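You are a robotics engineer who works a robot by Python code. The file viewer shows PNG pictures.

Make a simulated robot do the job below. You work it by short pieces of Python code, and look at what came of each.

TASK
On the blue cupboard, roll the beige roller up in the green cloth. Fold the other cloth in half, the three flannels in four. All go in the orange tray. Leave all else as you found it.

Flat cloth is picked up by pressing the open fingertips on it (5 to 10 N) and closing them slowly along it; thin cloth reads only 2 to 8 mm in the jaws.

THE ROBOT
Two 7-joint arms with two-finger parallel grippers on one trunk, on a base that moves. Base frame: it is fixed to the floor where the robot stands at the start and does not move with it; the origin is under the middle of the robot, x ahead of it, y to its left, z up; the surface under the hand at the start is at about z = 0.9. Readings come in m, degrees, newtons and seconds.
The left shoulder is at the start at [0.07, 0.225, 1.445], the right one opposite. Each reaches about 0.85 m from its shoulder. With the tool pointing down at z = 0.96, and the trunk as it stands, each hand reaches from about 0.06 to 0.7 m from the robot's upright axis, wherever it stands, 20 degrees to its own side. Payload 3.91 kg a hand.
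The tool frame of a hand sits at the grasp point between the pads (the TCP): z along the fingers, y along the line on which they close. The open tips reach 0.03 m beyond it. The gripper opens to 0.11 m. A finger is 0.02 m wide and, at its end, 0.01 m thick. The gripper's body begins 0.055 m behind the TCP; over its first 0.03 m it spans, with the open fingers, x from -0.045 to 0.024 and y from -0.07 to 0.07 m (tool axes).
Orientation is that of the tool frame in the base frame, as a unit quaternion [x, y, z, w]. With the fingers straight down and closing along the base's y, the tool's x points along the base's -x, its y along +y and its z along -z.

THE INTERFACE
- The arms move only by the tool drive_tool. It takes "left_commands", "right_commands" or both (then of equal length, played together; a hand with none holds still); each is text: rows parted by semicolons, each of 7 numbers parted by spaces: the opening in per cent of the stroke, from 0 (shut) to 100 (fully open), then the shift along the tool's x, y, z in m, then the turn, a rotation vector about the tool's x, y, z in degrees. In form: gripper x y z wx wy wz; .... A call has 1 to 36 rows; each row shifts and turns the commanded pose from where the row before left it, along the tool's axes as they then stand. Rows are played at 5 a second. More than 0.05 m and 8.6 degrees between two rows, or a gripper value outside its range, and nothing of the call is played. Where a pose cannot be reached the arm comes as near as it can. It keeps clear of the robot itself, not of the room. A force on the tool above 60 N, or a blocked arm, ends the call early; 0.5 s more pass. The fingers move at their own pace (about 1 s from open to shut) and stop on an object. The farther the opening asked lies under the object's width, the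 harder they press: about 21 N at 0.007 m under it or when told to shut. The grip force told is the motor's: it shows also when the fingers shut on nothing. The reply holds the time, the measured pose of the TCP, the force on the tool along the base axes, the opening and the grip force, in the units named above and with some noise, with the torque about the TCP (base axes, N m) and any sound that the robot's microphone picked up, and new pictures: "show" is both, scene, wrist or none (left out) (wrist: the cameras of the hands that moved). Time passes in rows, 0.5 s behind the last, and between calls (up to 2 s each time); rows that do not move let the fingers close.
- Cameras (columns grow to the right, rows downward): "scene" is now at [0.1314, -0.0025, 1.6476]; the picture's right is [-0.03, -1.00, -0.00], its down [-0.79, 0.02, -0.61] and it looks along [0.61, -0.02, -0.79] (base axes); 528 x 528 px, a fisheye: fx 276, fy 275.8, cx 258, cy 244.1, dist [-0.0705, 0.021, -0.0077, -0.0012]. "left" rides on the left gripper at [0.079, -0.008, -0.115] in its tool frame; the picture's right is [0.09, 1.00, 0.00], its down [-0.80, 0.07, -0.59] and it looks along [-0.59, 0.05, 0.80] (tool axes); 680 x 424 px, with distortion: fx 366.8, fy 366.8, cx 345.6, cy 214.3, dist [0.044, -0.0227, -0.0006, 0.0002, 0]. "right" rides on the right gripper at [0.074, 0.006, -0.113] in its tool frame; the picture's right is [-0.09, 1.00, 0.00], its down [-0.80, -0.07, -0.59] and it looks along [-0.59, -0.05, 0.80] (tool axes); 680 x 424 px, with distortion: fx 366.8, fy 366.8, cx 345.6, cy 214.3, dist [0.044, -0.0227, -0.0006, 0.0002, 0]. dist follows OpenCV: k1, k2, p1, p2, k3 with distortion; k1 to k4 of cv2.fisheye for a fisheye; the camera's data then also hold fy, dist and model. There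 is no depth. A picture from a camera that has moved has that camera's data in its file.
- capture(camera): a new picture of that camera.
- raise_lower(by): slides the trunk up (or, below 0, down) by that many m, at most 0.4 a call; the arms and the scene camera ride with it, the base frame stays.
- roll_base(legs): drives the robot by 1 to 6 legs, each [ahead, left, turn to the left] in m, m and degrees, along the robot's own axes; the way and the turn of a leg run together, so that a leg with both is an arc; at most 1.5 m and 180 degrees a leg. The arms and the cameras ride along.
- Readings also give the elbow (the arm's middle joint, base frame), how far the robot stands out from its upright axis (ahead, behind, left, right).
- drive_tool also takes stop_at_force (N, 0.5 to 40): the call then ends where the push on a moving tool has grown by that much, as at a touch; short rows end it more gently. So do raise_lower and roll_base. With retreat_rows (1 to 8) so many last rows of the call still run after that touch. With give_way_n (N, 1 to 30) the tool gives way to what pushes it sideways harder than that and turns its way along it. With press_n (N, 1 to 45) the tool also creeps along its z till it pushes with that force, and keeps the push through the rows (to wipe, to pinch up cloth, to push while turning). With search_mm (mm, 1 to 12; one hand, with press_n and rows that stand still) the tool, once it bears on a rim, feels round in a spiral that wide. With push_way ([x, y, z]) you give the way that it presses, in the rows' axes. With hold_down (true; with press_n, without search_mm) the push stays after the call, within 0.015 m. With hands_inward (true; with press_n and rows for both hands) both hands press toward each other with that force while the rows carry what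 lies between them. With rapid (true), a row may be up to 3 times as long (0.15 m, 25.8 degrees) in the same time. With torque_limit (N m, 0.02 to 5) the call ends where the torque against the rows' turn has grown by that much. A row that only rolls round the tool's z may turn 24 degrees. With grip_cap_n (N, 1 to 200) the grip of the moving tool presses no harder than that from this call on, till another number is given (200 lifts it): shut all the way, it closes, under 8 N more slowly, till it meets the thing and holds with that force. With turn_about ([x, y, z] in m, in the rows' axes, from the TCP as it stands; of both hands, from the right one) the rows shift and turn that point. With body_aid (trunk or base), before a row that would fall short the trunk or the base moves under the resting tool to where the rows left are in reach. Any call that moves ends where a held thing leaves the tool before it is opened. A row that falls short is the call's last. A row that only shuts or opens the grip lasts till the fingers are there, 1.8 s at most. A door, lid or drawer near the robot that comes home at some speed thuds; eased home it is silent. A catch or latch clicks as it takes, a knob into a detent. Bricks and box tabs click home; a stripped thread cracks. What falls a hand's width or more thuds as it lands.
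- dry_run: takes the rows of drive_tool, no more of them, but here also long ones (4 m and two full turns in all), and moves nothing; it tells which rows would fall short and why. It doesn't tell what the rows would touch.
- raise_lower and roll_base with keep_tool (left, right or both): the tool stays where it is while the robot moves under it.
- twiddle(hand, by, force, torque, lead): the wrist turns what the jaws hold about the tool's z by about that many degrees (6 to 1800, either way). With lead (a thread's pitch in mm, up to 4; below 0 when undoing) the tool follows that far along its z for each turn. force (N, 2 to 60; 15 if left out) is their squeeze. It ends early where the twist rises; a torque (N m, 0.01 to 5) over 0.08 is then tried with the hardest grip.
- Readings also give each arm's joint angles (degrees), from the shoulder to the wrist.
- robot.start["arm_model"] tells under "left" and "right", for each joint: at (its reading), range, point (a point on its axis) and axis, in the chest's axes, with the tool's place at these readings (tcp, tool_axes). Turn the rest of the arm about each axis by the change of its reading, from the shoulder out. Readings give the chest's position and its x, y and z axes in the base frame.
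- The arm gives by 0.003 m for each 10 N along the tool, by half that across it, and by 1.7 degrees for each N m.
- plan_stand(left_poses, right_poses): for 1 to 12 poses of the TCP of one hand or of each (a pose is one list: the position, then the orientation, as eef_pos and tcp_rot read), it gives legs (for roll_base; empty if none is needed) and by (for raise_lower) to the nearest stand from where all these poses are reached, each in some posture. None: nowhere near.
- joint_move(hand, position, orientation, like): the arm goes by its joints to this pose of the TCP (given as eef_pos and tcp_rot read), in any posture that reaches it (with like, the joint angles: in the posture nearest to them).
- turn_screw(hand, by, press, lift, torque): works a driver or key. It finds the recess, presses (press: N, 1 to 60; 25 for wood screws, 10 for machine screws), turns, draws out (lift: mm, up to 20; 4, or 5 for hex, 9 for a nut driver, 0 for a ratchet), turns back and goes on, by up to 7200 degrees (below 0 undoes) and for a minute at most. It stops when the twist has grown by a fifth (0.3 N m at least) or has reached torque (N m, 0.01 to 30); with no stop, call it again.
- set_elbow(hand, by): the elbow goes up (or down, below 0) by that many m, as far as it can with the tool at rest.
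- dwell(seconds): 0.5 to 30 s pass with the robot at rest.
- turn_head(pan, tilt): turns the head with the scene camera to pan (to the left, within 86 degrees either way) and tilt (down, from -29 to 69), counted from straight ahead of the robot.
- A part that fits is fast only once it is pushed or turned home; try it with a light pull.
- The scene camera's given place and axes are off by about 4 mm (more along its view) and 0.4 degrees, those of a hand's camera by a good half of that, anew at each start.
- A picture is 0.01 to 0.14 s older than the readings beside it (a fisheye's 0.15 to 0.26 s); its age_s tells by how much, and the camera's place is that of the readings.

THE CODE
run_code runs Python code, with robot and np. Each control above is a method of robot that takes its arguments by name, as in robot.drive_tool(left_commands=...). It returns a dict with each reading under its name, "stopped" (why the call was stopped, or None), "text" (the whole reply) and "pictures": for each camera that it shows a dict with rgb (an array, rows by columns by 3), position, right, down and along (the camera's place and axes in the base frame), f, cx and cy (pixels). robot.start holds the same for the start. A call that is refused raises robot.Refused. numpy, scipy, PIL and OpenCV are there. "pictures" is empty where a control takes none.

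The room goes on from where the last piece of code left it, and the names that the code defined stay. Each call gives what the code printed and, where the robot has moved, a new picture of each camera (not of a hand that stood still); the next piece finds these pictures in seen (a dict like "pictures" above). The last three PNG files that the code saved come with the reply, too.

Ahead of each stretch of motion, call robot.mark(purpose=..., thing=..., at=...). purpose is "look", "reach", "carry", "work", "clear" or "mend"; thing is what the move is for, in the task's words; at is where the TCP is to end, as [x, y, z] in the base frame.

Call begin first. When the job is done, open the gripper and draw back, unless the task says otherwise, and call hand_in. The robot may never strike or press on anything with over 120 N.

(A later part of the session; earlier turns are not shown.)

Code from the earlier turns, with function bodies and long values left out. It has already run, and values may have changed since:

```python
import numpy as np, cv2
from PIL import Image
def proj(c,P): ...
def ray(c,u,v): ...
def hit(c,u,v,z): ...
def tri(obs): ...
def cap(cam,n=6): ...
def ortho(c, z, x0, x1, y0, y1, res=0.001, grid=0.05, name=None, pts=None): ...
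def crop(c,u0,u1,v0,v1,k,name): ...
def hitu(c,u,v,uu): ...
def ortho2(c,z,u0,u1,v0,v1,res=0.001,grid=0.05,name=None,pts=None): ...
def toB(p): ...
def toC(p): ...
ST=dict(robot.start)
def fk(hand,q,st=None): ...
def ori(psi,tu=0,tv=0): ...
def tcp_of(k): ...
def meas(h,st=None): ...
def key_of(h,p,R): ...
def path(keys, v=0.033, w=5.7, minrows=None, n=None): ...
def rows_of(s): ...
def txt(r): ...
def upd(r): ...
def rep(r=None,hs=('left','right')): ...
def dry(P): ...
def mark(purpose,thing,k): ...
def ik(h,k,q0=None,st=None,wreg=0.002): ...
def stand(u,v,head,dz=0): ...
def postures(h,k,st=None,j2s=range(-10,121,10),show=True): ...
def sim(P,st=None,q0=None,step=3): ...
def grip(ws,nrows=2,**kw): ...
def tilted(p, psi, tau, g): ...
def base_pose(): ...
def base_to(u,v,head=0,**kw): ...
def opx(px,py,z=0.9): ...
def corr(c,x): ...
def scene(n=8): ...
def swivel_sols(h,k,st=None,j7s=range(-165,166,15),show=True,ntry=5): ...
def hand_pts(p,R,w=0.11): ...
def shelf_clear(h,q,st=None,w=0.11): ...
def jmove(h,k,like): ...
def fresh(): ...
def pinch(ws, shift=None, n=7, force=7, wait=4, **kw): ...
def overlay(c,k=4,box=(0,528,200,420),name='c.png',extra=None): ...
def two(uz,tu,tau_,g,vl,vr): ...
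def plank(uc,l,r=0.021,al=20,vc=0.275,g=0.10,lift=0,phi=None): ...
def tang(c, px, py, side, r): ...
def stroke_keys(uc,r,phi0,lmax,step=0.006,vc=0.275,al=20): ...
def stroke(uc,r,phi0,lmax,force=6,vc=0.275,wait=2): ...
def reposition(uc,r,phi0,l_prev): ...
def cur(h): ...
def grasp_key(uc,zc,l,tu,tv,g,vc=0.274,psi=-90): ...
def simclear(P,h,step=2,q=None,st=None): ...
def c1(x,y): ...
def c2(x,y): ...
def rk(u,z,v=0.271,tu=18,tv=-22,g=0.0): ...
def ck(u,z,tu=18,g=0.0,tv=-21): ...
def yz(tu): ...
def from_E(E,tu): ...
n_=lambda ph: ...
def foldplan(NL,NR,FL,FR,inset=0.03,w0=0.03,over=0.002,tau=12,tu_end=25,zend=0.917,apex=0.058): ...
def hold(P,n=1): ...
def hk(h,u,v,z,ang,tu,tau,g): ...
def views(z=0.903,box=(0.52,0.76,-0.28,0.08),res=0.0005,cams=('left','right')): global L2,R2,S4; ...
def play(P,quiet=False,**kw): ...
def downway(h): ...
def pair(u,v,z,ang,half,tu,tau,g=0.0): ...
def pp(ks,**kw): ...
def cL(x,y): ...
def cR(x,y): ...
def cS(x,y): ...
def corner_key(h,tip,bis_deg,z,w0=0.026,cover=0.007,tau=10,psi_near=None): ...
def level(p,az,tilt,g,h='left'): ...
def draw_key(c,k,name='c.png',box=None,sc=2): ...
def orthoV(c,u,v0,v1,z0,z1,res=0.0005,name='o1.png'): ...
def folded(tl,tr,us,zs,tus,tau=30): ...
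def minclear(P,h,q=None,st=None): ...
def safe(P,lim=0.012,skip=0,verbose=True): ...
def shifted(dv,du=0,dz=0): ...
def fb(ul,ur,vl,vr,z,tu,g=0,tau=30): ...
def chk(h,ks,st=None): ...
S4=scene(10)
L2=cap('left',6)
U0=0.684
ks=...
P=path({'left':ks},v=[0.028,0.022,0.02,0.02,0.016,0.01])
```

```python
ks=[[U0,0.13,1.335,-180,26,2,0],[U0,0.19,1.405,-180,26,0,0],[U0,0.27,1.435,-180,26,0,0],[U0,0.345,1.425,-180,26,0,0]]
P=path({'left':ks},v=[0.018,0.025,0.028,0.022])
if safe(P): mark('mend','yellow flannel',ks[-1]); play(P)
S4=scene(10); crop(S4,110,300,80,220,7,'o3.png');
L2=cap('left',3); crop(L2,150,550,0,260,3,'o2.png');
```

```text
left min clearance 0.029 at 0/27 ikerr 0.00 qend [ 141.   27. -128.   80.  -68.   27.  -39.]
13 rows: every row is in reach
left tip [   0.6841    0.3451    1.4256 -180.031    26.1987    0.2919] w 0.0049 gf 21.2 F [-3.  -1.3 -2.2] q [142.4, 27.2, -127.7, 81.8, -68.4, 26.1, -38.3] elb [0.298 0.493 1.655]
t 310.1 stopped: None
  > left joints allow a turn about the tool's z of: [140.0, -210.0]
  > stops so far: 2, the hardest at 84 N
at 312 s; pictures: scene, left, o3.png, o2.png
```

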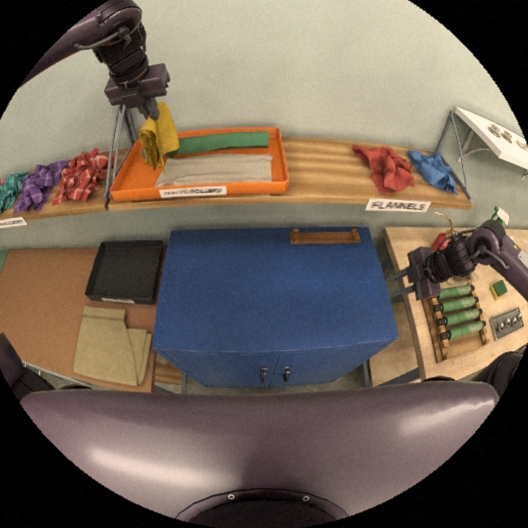

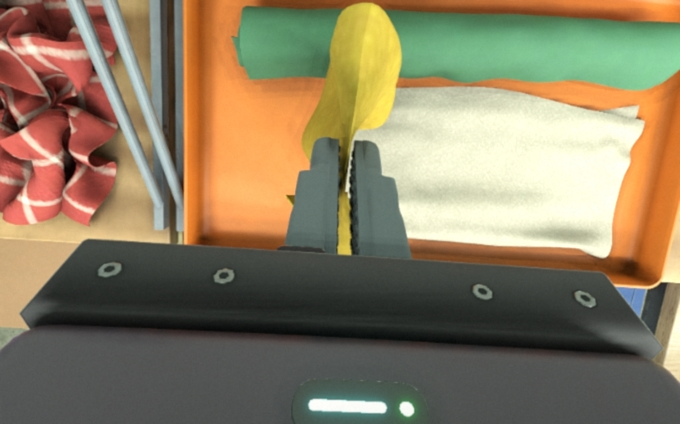

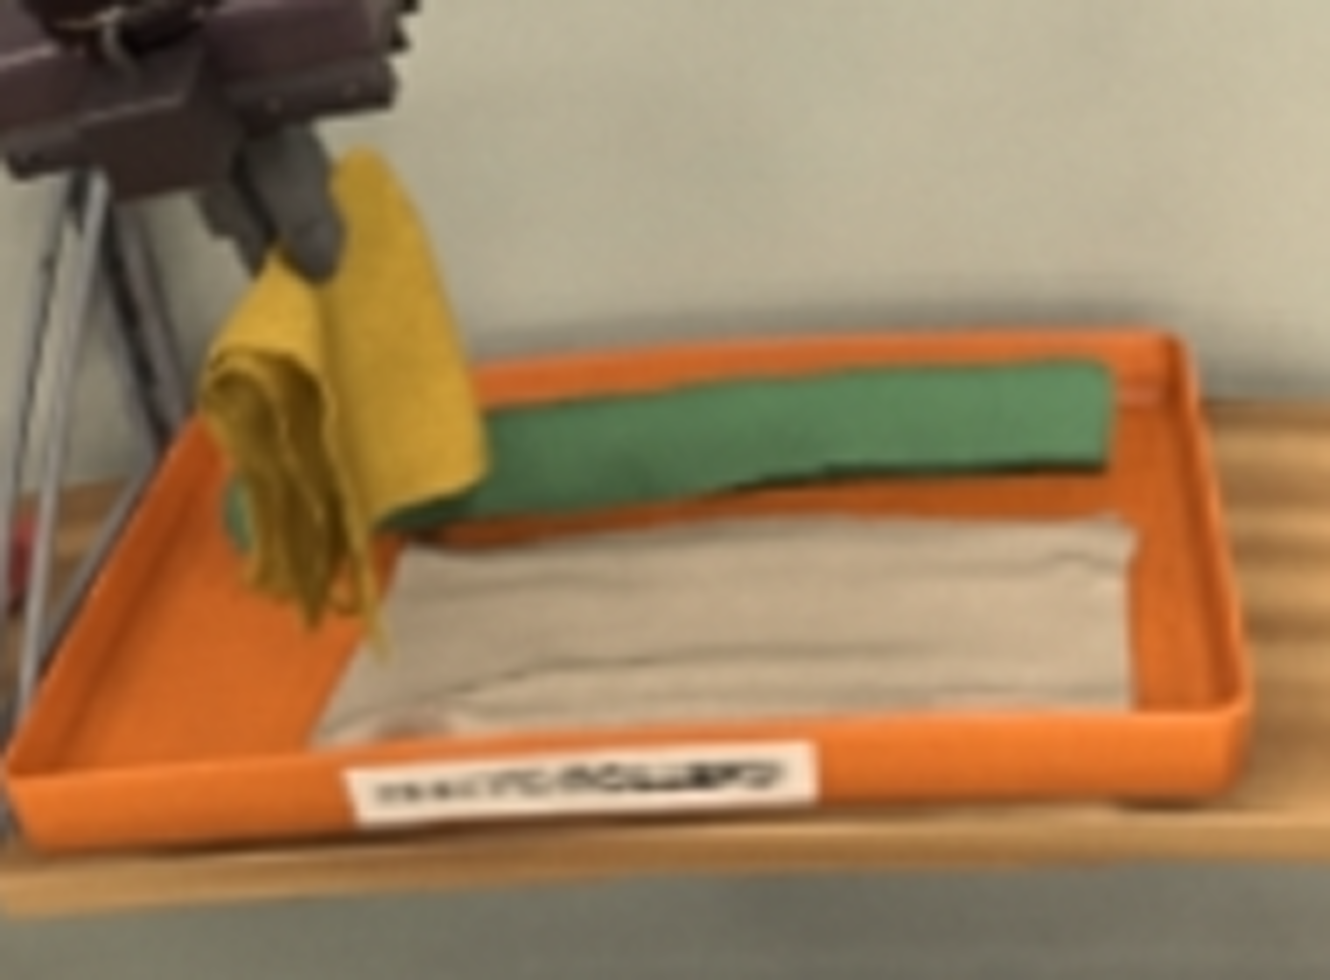

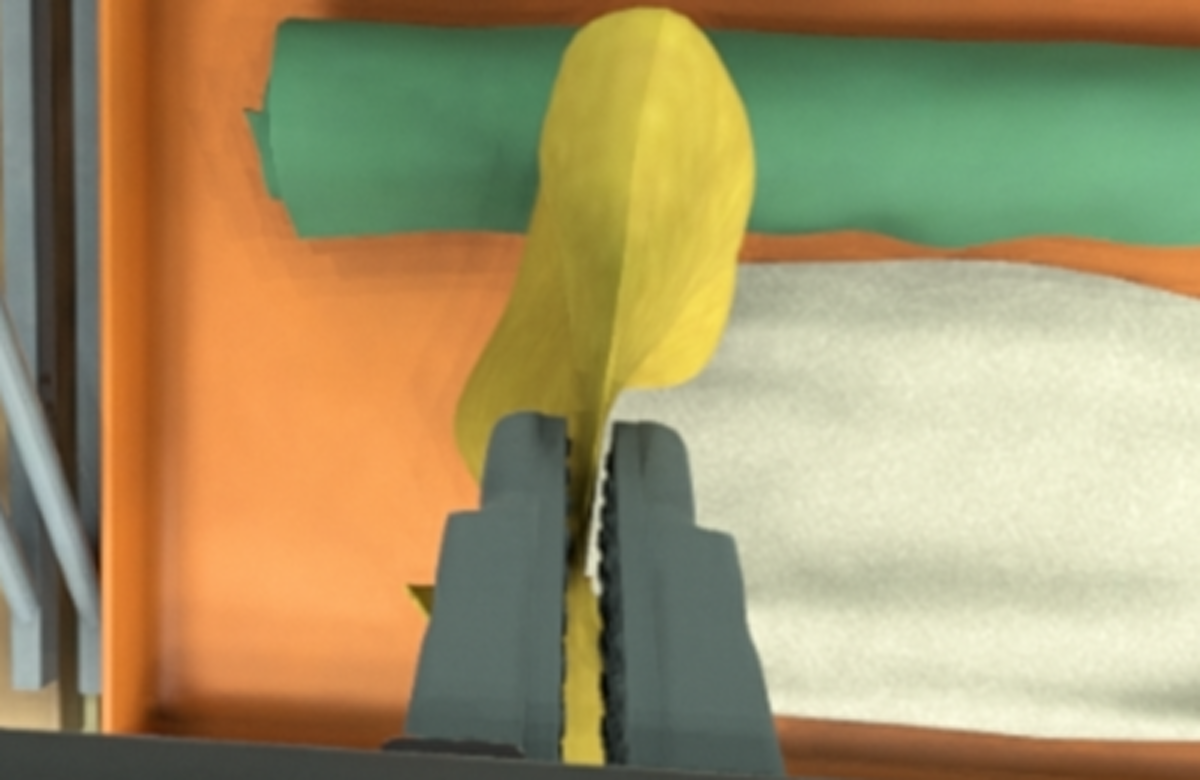

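```python
for n,(x,y),u in [('R near',(383,657),0.622),('L inner near',(312,625),0.622),('R far',(485,470),0.745)]:
    print(n,[np.round(toC(hitu(S4,110+x/7,80+y/7,uu)),3).tolist() for uu in (u-0.01,u,u+0.01)])
ks=[[U0,0.328,1.404,-180,26,0,0],[U0,0.285,1.391,-180,26,0,0],[U0,0.232,1.372,-180,26,1,0],[U0,0.175,1.342,-180,26,3,0],[U0,0.128,1.310,-180,26,5,0],[U0,0.110,1.297,-180,26,5,0]]
P=path({'left':ks},v=[0.014,0.016,0.018,0.018,0.016,0.01])
if safe(P): mark('carry','yellow flannel',ks[-1]); play(P)
views(1.287,(0.58,0.80,0.03,0.33),0.0004,('left',))
crop(S4,170,310,100,210,8,'o3.png');
```

```text
R near [[0.612, 0.314, 1.321], [0.622, 0.318, 1.313], [0.632, 0.322, 1.306]]
L inner near [[0.612, 0.333, 1.335], [0.622, 0.338, 1.328], [0.632, 0.342, 1.321]]
R far [[0.735, 0.31, 1.306], [0.745, 0.313, 1.3], [0.755, 0.316, 1.294]]
left min clearance 0.029 at 36/37 ikerr 0.00 qend [ 124.   -9. -123.   65.  -66.   20.  -16.]
18 rows: every row is in reach
left tip [   0.6834    0.1102    1.2977 -180.1405   26.0675    4.7983] w 0.0049 gf 20.8 F [-0.  -1.   0.6] q [124.3, -7.1, -121.4, 67.4, -66.9, 18.3, -15.7] elb [0.371 0.317 1.604]
t 316.7 stopped: None
  > left joints allow a turn about the tool's z of: [90.0, -200.0]
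  > stops so far: 2, the hardest at 84 N
at 317 s; pictures: scene, left, o1.png, o3.png
```

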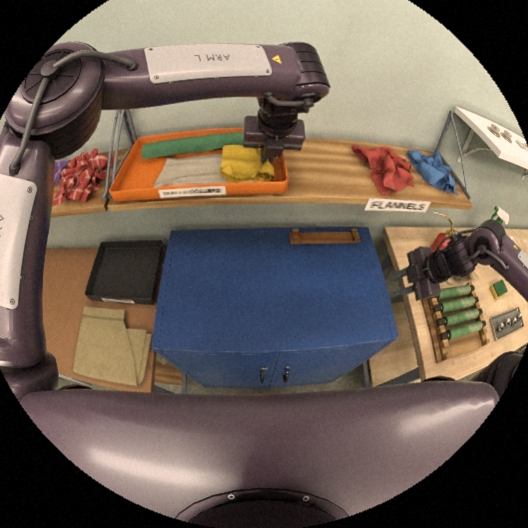

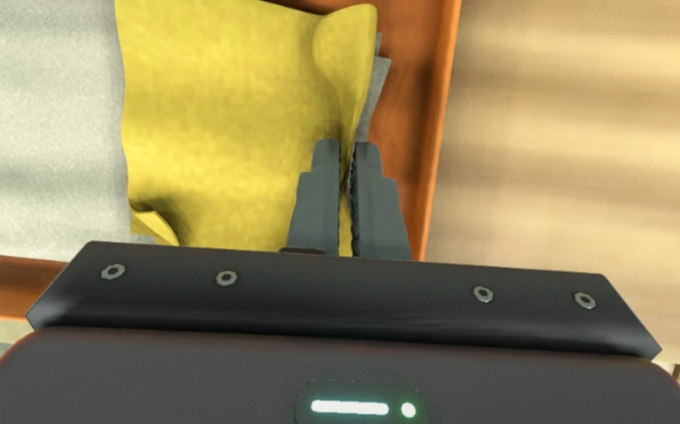

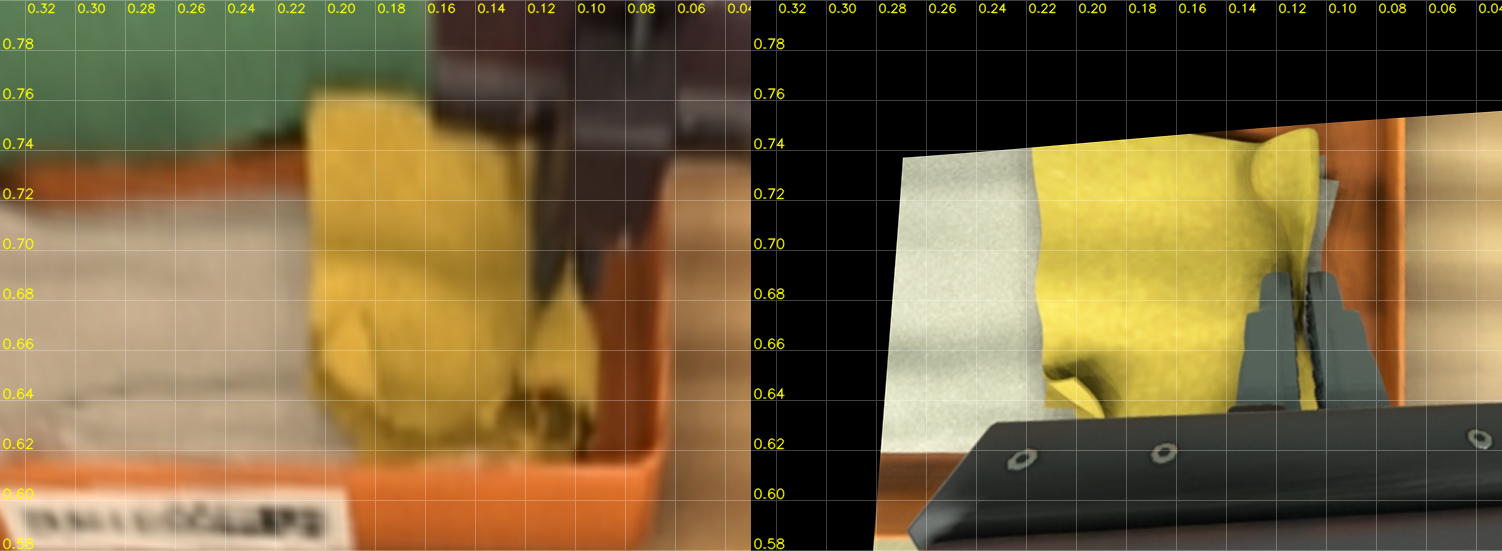

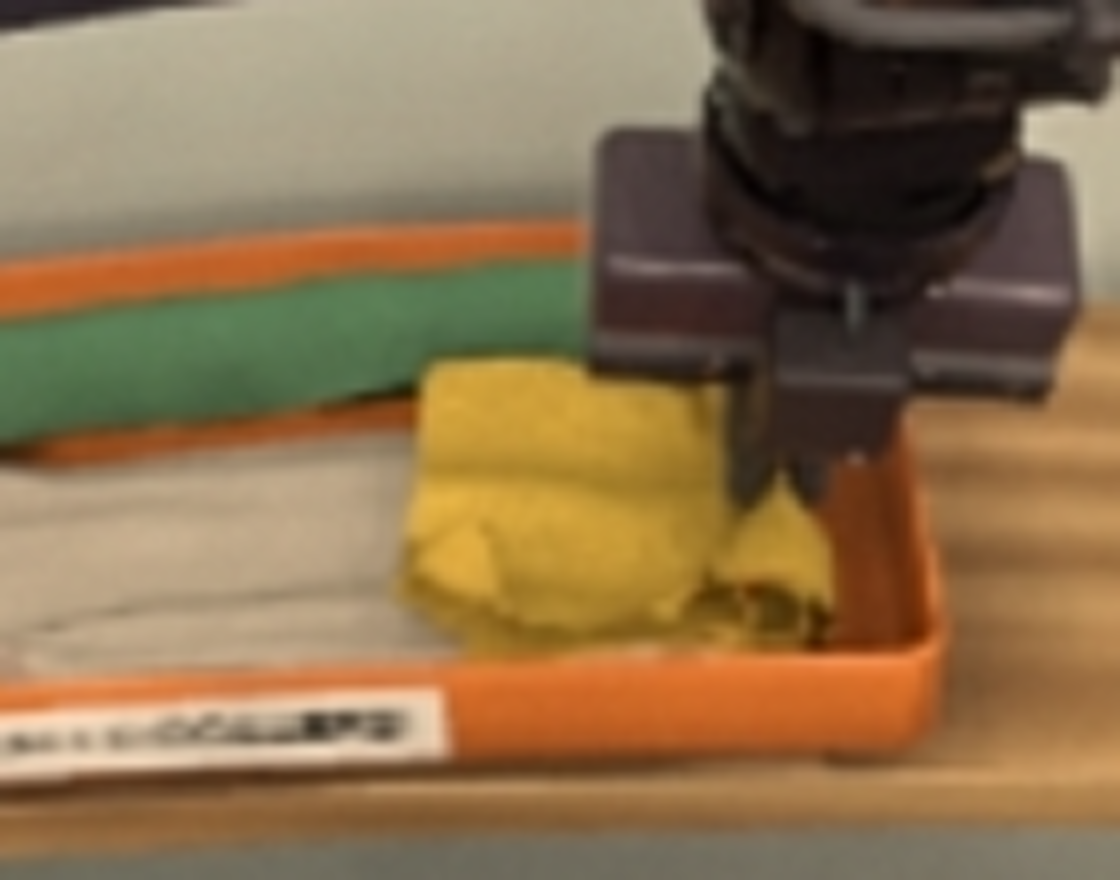

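```python
ks=[[U0,0.107,1.298,-180,26,5,0.022],[U0-0.004,0.104,1.325,-180,26,5,0.026],[0.65,0.135,1.37,-180,24,2,0.026],[0.615,0.16,1.385,-180,22,0,0.026]]
P=path({'left':ks},v=[0.01,0.016,0.025,0.025],minrows=[3,2,2,2])
if safe(P): mark('clear','yellow flannel',ks[-1]); play(P)
views(1.290,(0.58,0.80,0.03,0.33),0.0004,('left',))
crop(S4,170,310,100,210,8,'o3.png'); Image.fromarray(cv2.resize(L2['rgb'],None,fx=2,fy=2,interpolation=cv2.INTER_CUBIC)).save('o2.png')
```

```text
left min clearance 0.029 at 6/21 ikerr 0.00 qend [ 136.    9. -113.   84.  -73.   25.  -16.]
10 rows: every row is in reach
left tip [   0.6146    0.1599    1.3849 -179.7369   21.9558   -0.0592] w 0.0264 gf 0.1 F [-2.4 -0.2 -2.3] q [138.1, 9.5, -115.1, 86.4, -70.8, 26.8, -14.0] elb [0.328 0.402 1.661]
t 319.6 stopped: None
  > left joints allow a turn about the tool's z of: [180.0, -190.0]
  > stops so far: 2, the hardest at 84 N
at 320 s; pictures: scene, left, o1.png, o3.png, o2.png
```

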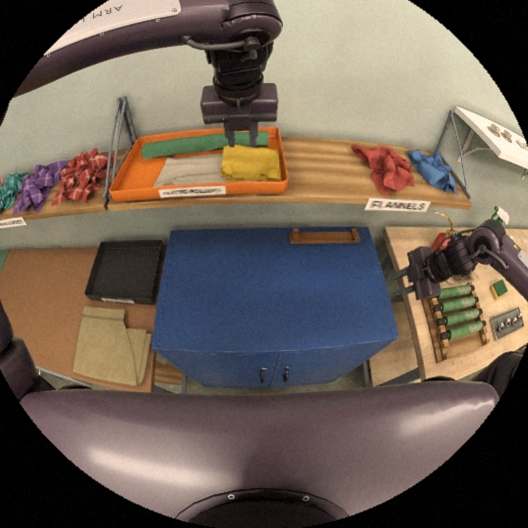

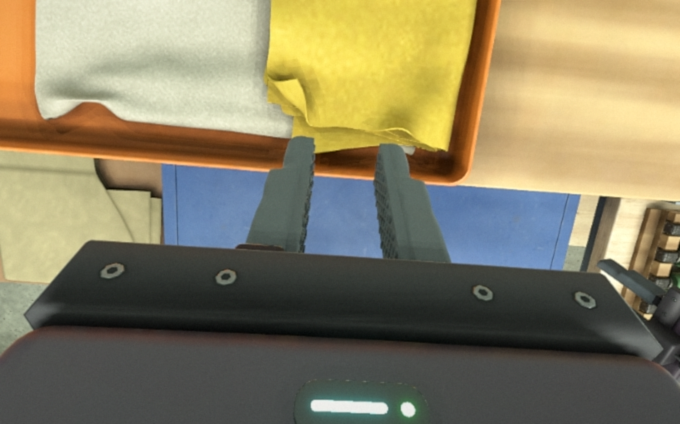

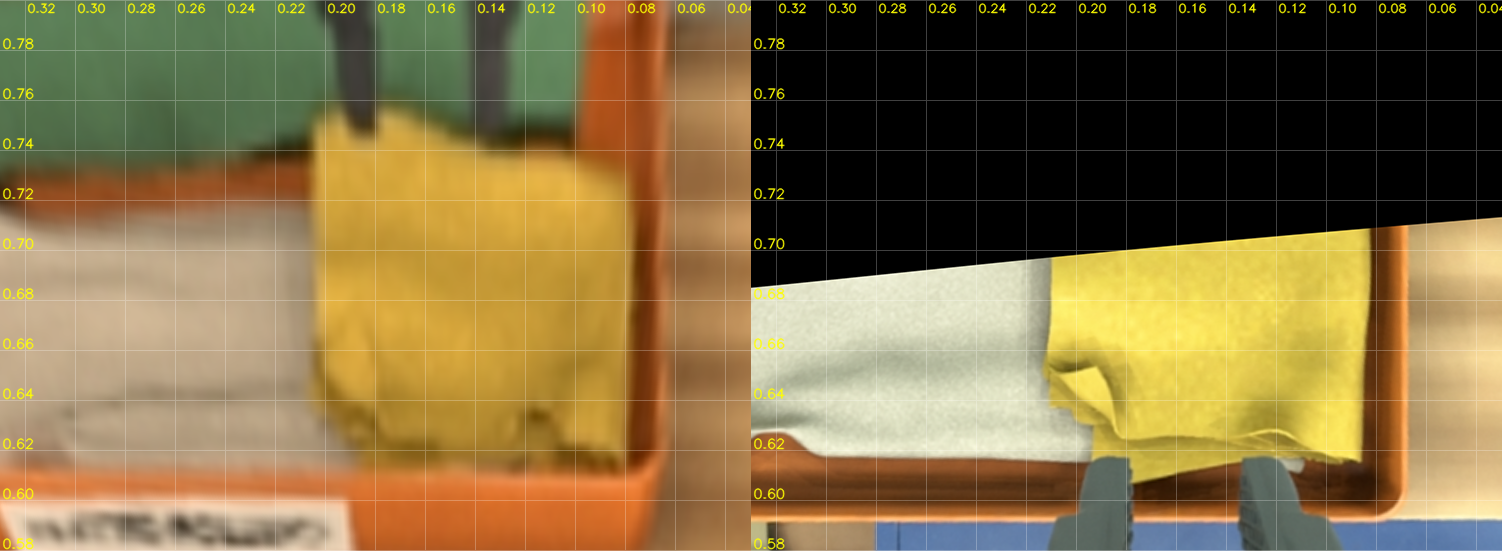

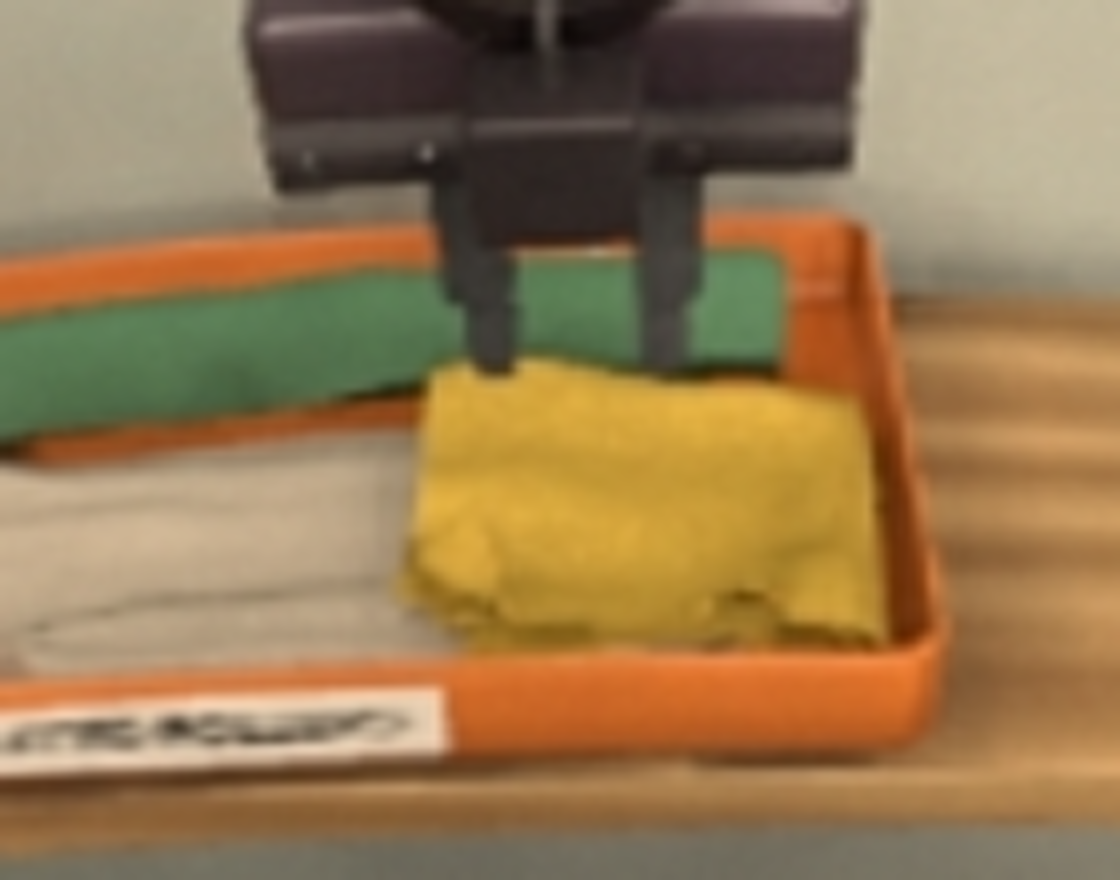

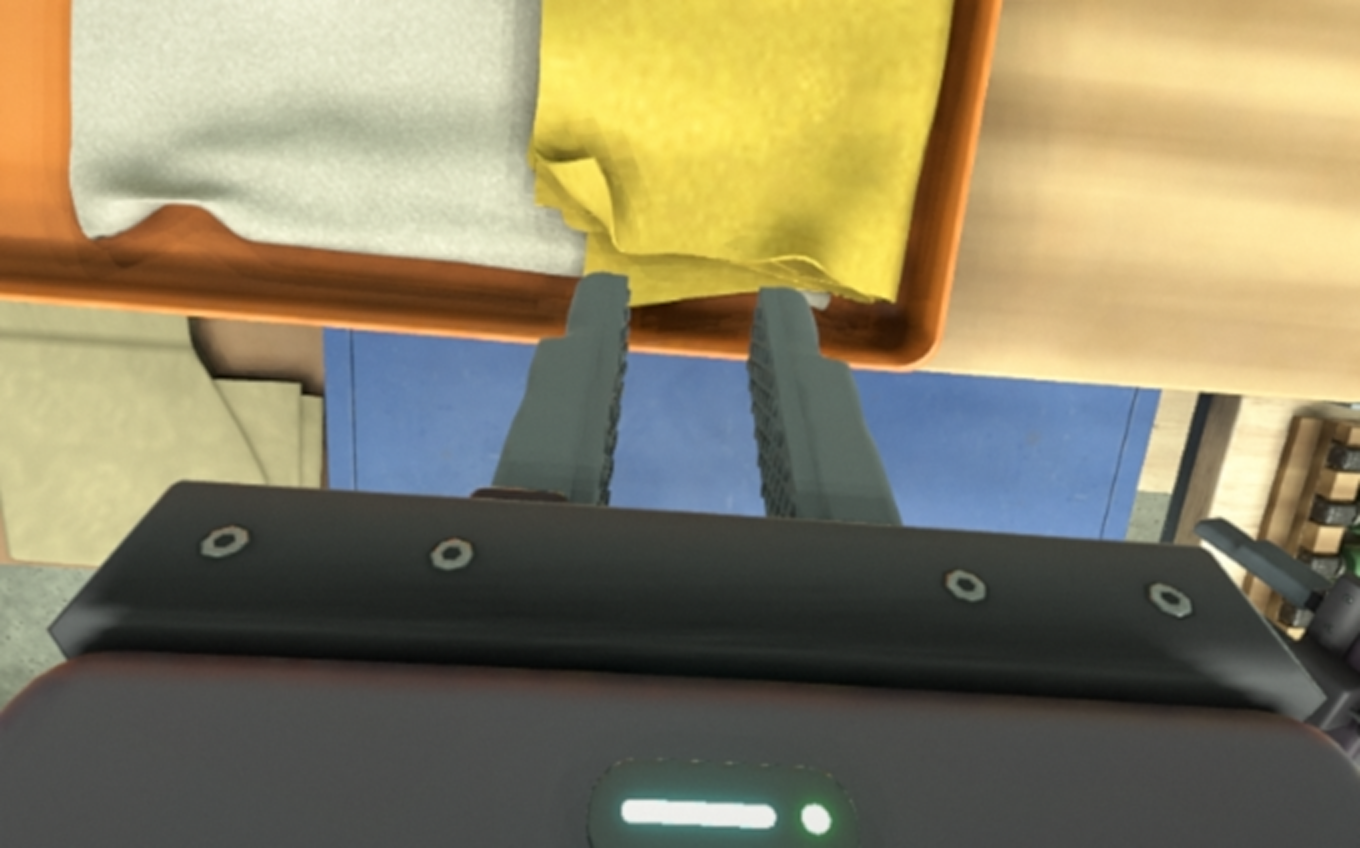

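```python
L2=cap('left',6); S4=scene(12)
crop(L2,250,370,40,160,8,'o1.png'); crop(S4,212,252,150,190,24,'o2.png')
P_,e=tri([(L2,297,79),(S4,170+478/8,100+520/8)]); print(toC(P_),e)
P_,e=tri([(L2,447,150),(S4,170+888/8,100+645/8)]); print(toC(P_),e)
P_,e=tri([(L2,268,102),(S4,170+402/8,100+595/8)]); print(toC(P_),e)
```

```text
[0.6522 0.1869 1.3028] [array([5.9, 0.4]), array([-1.7, -0. ])]
[0.616  0.0815 1.2852] [array([ 4.6, -0.1]), array([-1.5,  0.5])]
[0.6374 0.2066 1.2903] [array([5.2, 0.4]), array([-1.6, -0.1])]
at 320 s; pictures: o1.png, o2.png
```

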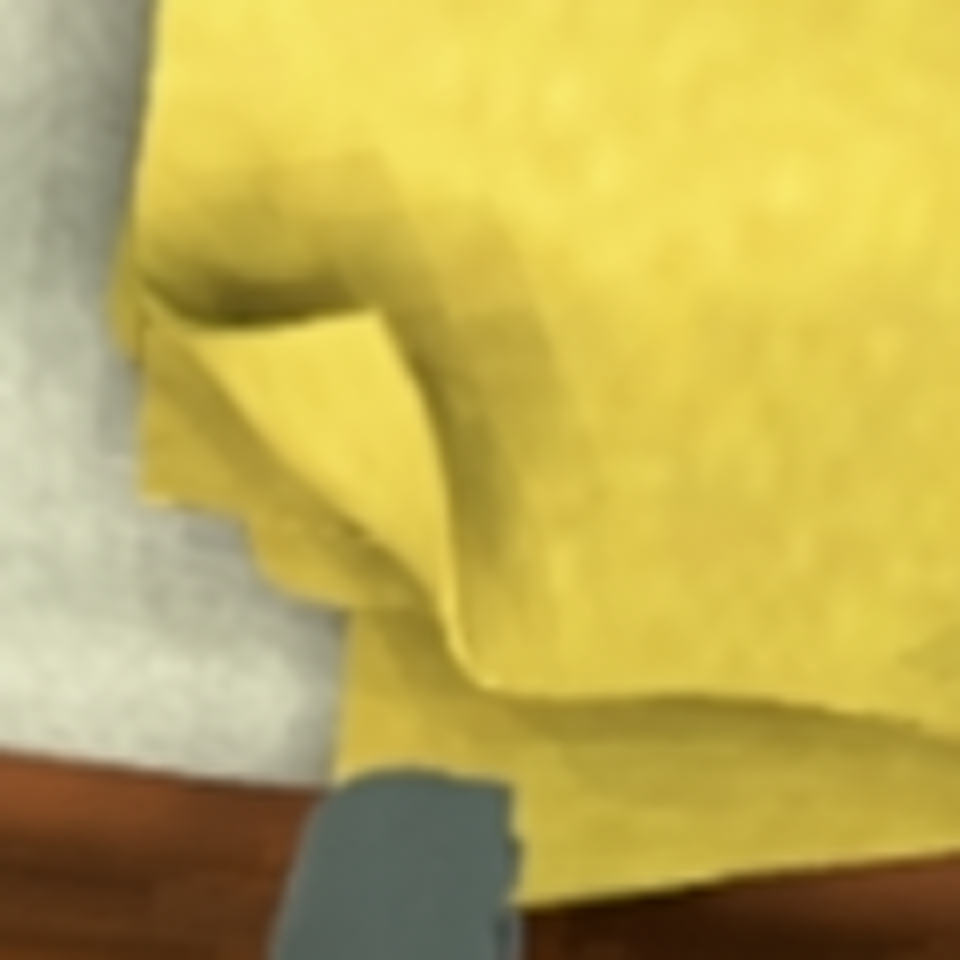

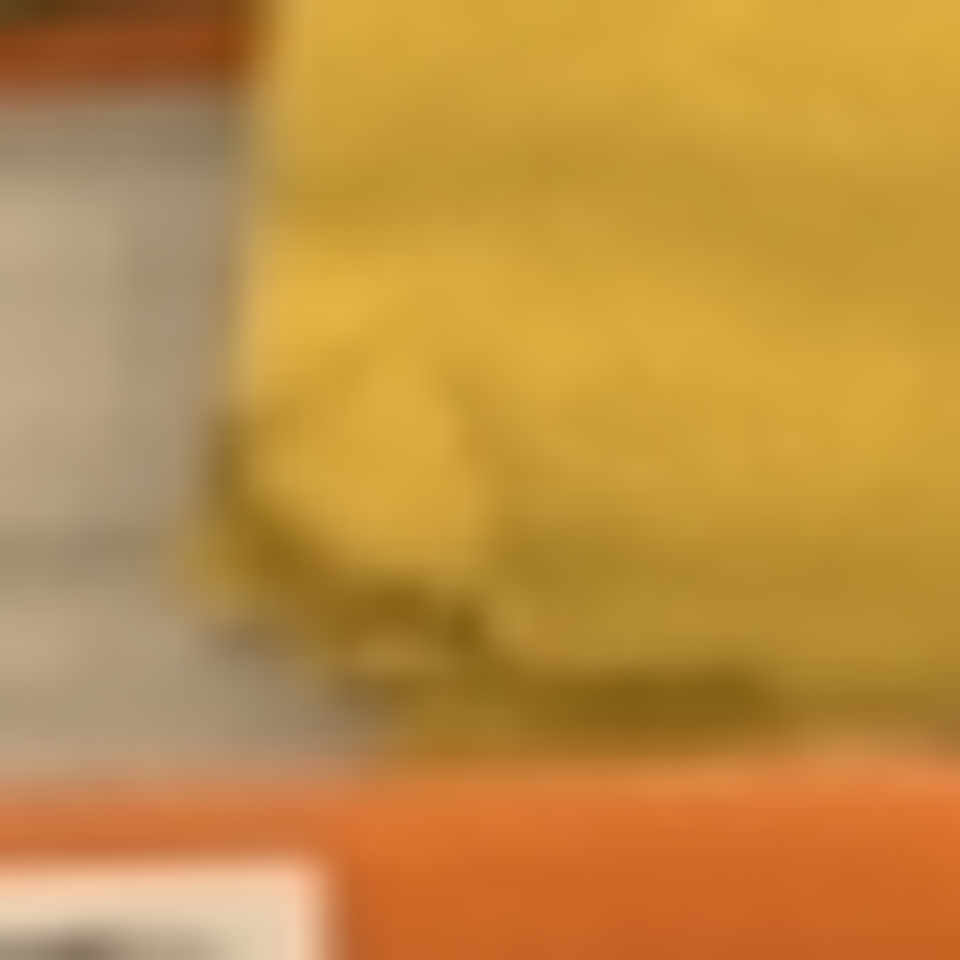

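```python
ks=[[0.665,0.165,1.335,-150,6,2,0.0],[0.673,0.167,1.303,-138,0,4,0],[0.669,0.171,1.2955,-135,-2,5,0],[0.648,0.192,1.294,-135,-2,5,0],[0.630,0.212,1.293,-135,-2,5,0],[0.626,0.222,1.305,-135,-1,4,0],[0.615,0.21,1.37,-150,12,0,0.0]]
P=path({'left':ks},v=[0.028,0.02,0.012,0.012,0.012,0.015,0.028])
chk('left',ks)
if safe(P): mark('work','yellow flannel',ks[4]); play(P)
L2=cap('left',6); S4=scene(12)
Image.fromarray(cv2.resize(L2['rgb'],None,fx=2,fy=2,interpolation=cv2.INTER_CUBIC)).save('o2.png'); crop(S4,170,310,100,210,8,'o3.png');
```

```text
[   0.665    0.165    1.335 -150.       6.       2.       0.   ] [ 126.  -10. -133.   48.  -76.   52.   -7.] 0.0 clr 0.071 [[0.37, 0.3, 1.6], [0.59, 0.12, 1.59]]
[   0.673    0.167    1.303 -138.       0.       4.       0.   ] [ 119.  -18. -147.   37.  -75.   65.    0.] 0.51 clr 0.038 [[0.38, 0.26, 1.57], [0.62, 0.11, 1.55]]
[   0.669    0.171    1.296 -135.      -2.       5.       0.   ] [ 118.  -18. -147.   37.  -77.   65.    2.] 0.84 clr 0.03 [[0.38, 0.26, 1.56], [0.62, 0.11, 1.54]]
[   0.648    0.192    1.294 -135.      -2.       5.       0.   ] [ 121.  -13. -141.   46.  -79.   59.    2.] 0.0 clr 0.03 [[0.38, 0.29, 1.58], [0.61, 0.13, 1.55]]
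[   0.63     0.212    1.293 -135.      -2.       5.       0.   ] [ 124.   -4. -133.   58.  -78.   51.    7.] 0.0 clr 0.029 [[0.38, 0.33, 1.6], [0.59, 0.15, 1.56]]
[   0.626    0.222    1.305 -135.      -1.       4.       0.   ] [ 127.   -0. -131.   63.  -78.   49.    8.] 0.0 clr 0.041 [[0.37, 0.35, 1.61], [0.59, 0.17, 1.57]]
[   0.615    0.21     1.37  -150.      12.       0.       0.   ] [ 137.   11. -123.   81.  -71.   38.    6.] 0.0 clr 0.104 [[0.33, 0.41, 1.66], [0.52, 0.19, 1.63]]
left min clearance 0.029 at 28/39 ikerr 0.81 qend [ 136.   12. -120.   80.  -74.   36.    5.]
19 rows: left hand would fall short: row 9 (row 9: joint 3 at its end (1 is at the shoulder); short by 0.012 m and 5.0 degrees; another posture of the arm reaches the last pose; with body_aid the robot looks for a place from which the rows are in reach)
NOT SAFE - not played
at 320 s; pictures: scene, o2.png, o3.png
```

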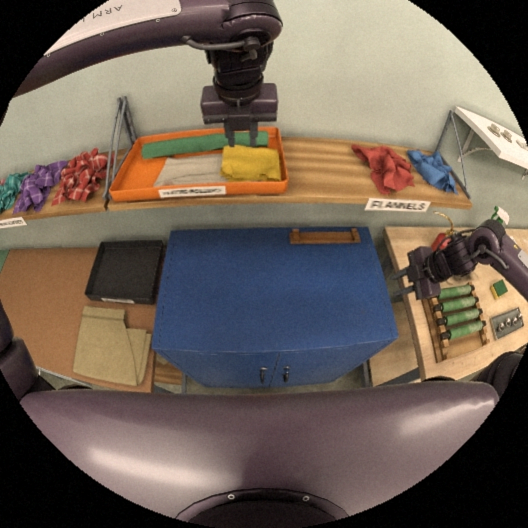

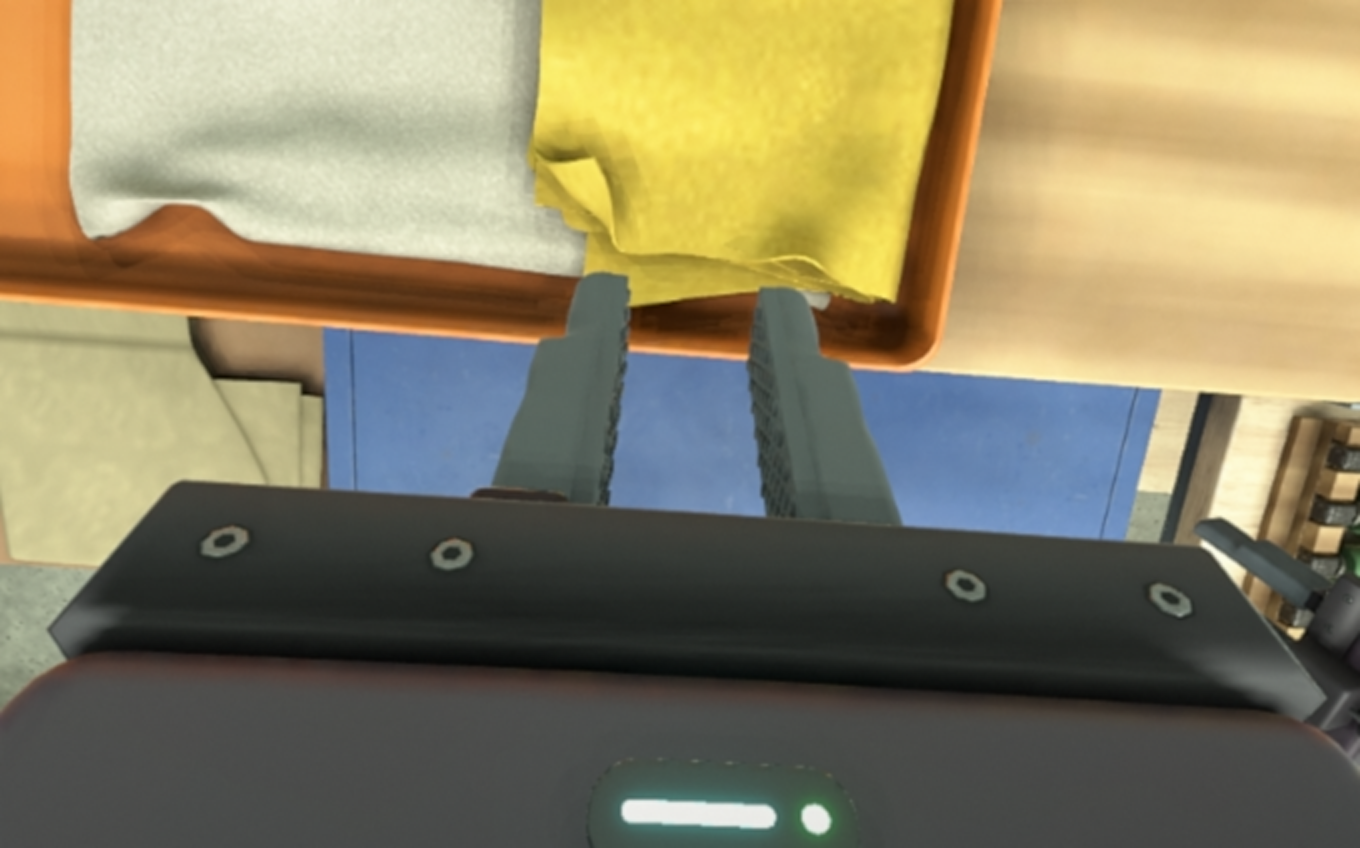

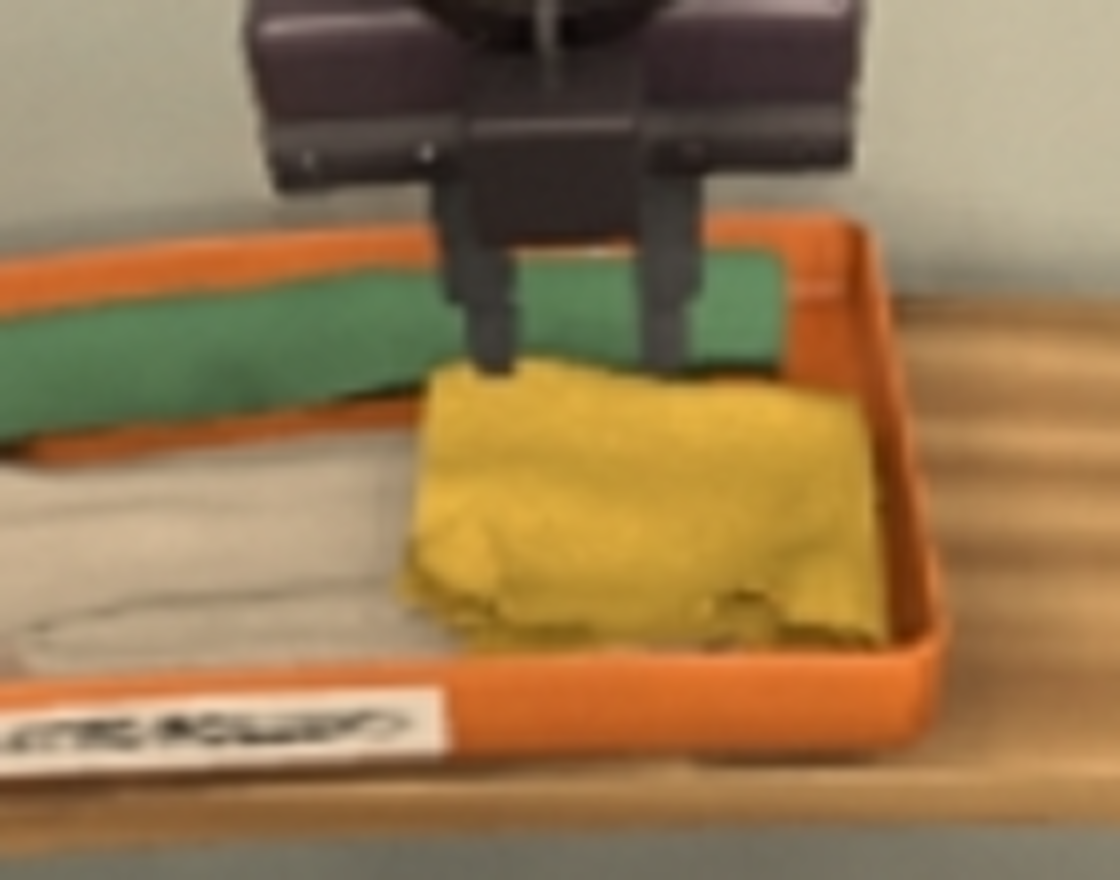

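```python
ks=[[0.665,0.165,1.335,-150,13,0,0.0],[0.673,0.167,1.304,-138,10,0,0],[0.669,0.171,1.2965,-135,8,0,0],[0.648,0.192,1.2945,-135,4,2,0],[0.630,0.212,1.293,-135,2,3,0],[0.626,0.222,1.305,-135,3,3,0],[0.615,0.21,1.37,-150,14,0,0.0]]
P=path({'left':ks},v=[0.028,0.02,0.012,0.012,0.012,0.015,0.028])
if safe(P): mark('work','yellow flannel',ks[4]); play(P)
L2=cap('left',6); S4=scene(12)
Image.fromarray(cv2.resize(L2['rgb'],None,fx=2,fy=2,interpolation=cv2.INTER_CUBIC)).save('o2.png'); crop(S4,170,310,100,210,8,'o3.png');
```

```text
left min clearance 0.029 at 26/37 ikerr 0.00 qend [ 132.   14. -114.   81.  -78.   30.    4.]
18 rows: every row is in reach
left tip [   0.6155    0.2101    1.3707 -150.2002   13.9864    0.2621] w 0.0 gf 16.7 F [-1.2 -1.5 -2. ] q [139.1, 12.1, -122.8, 84.5, -69.3, 36.2, 8.7] elb [0.325 0.417 1.662]
t 323.6 stopped: None
  > left joints allow a turn about the tool's z of: [200.0, -170.0]
  > stops so far: 2, the hardest at 84 N
at 324 s; pictures: scene, left, o2.png, o3.png
```

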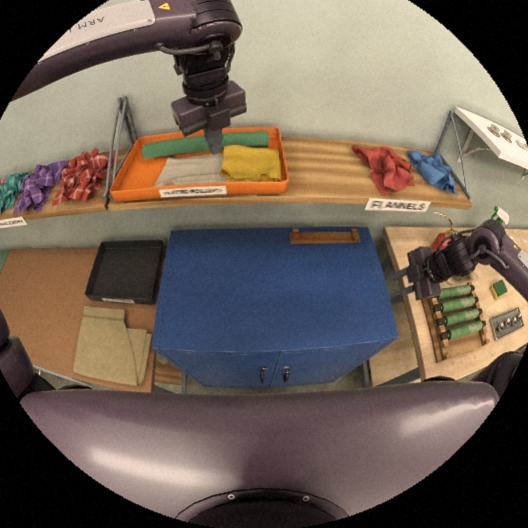

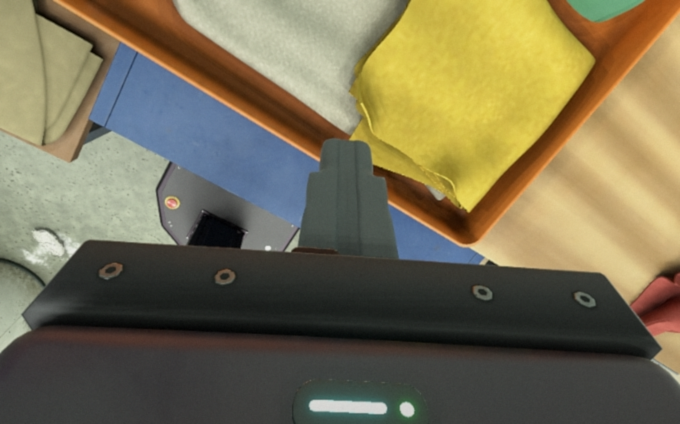

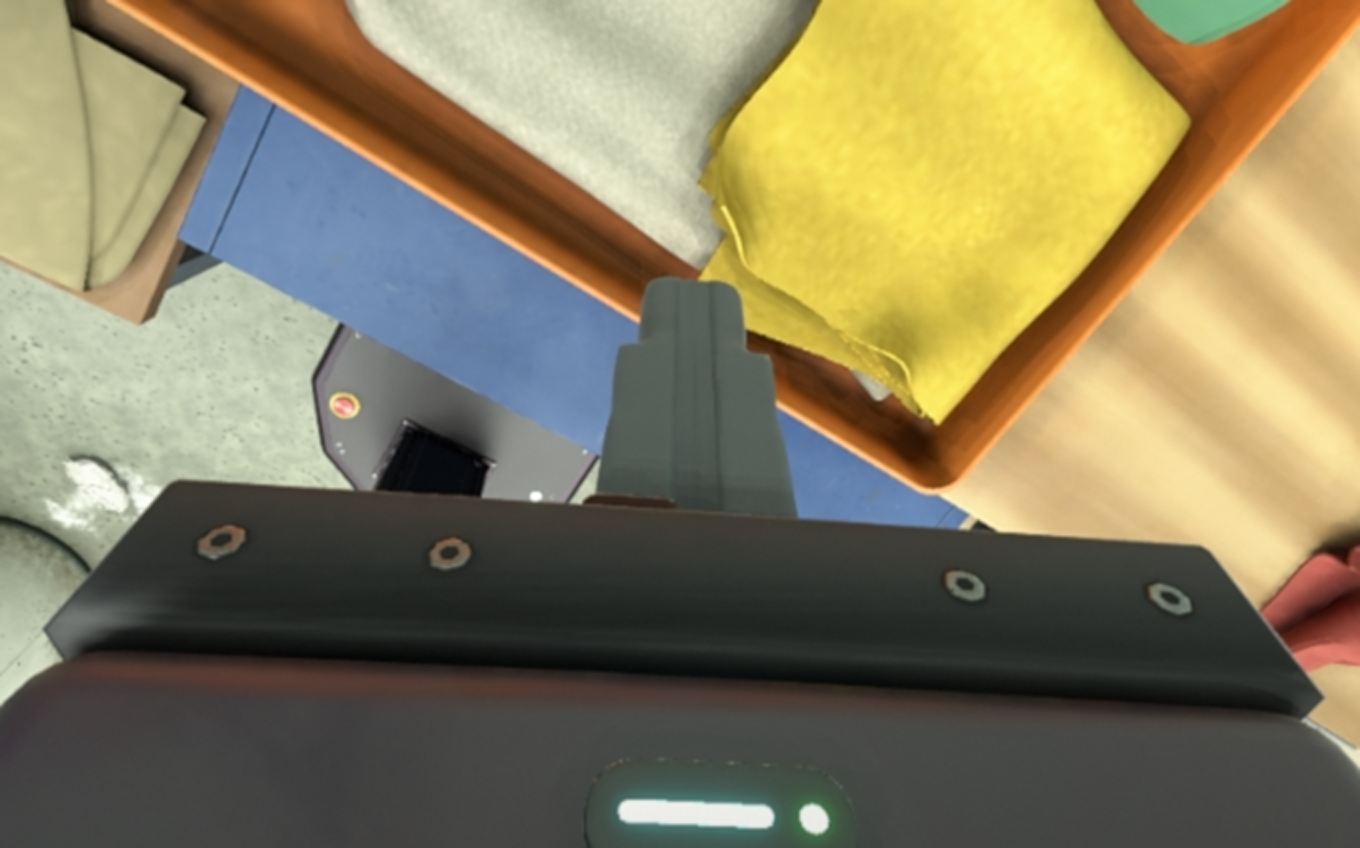

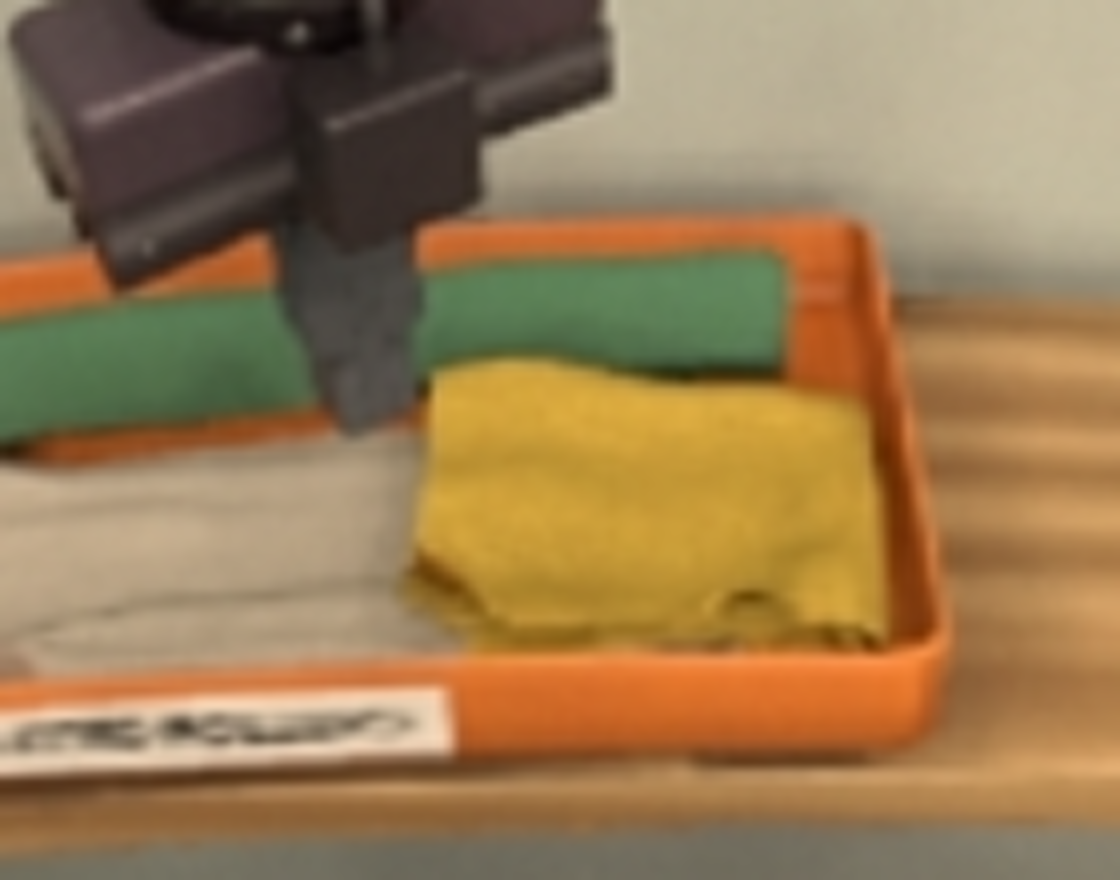

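```python
S4=scene(16)
crop(S4,340,470,135,205,13,'o1.png')
Image.fromarray(ortho2(S4,1.275,0.56,0.86,-0.52,-0.06,0.0004,0.02)).save('o2.png')
print(ST.get('head pan'),[ (k,ST[k]) for k in ST if 'head' in k or 'trunk' in k])
```

```text
None [('trunk travel left (down, up)', [-0.94, 0.0]), ('robot x, y, heading', [0.0327, 0.1495, 8.0]), ('head pan, tilt', [-1.5, 52.2])]
at 324 s; pictures: o1.png, o2.png
```

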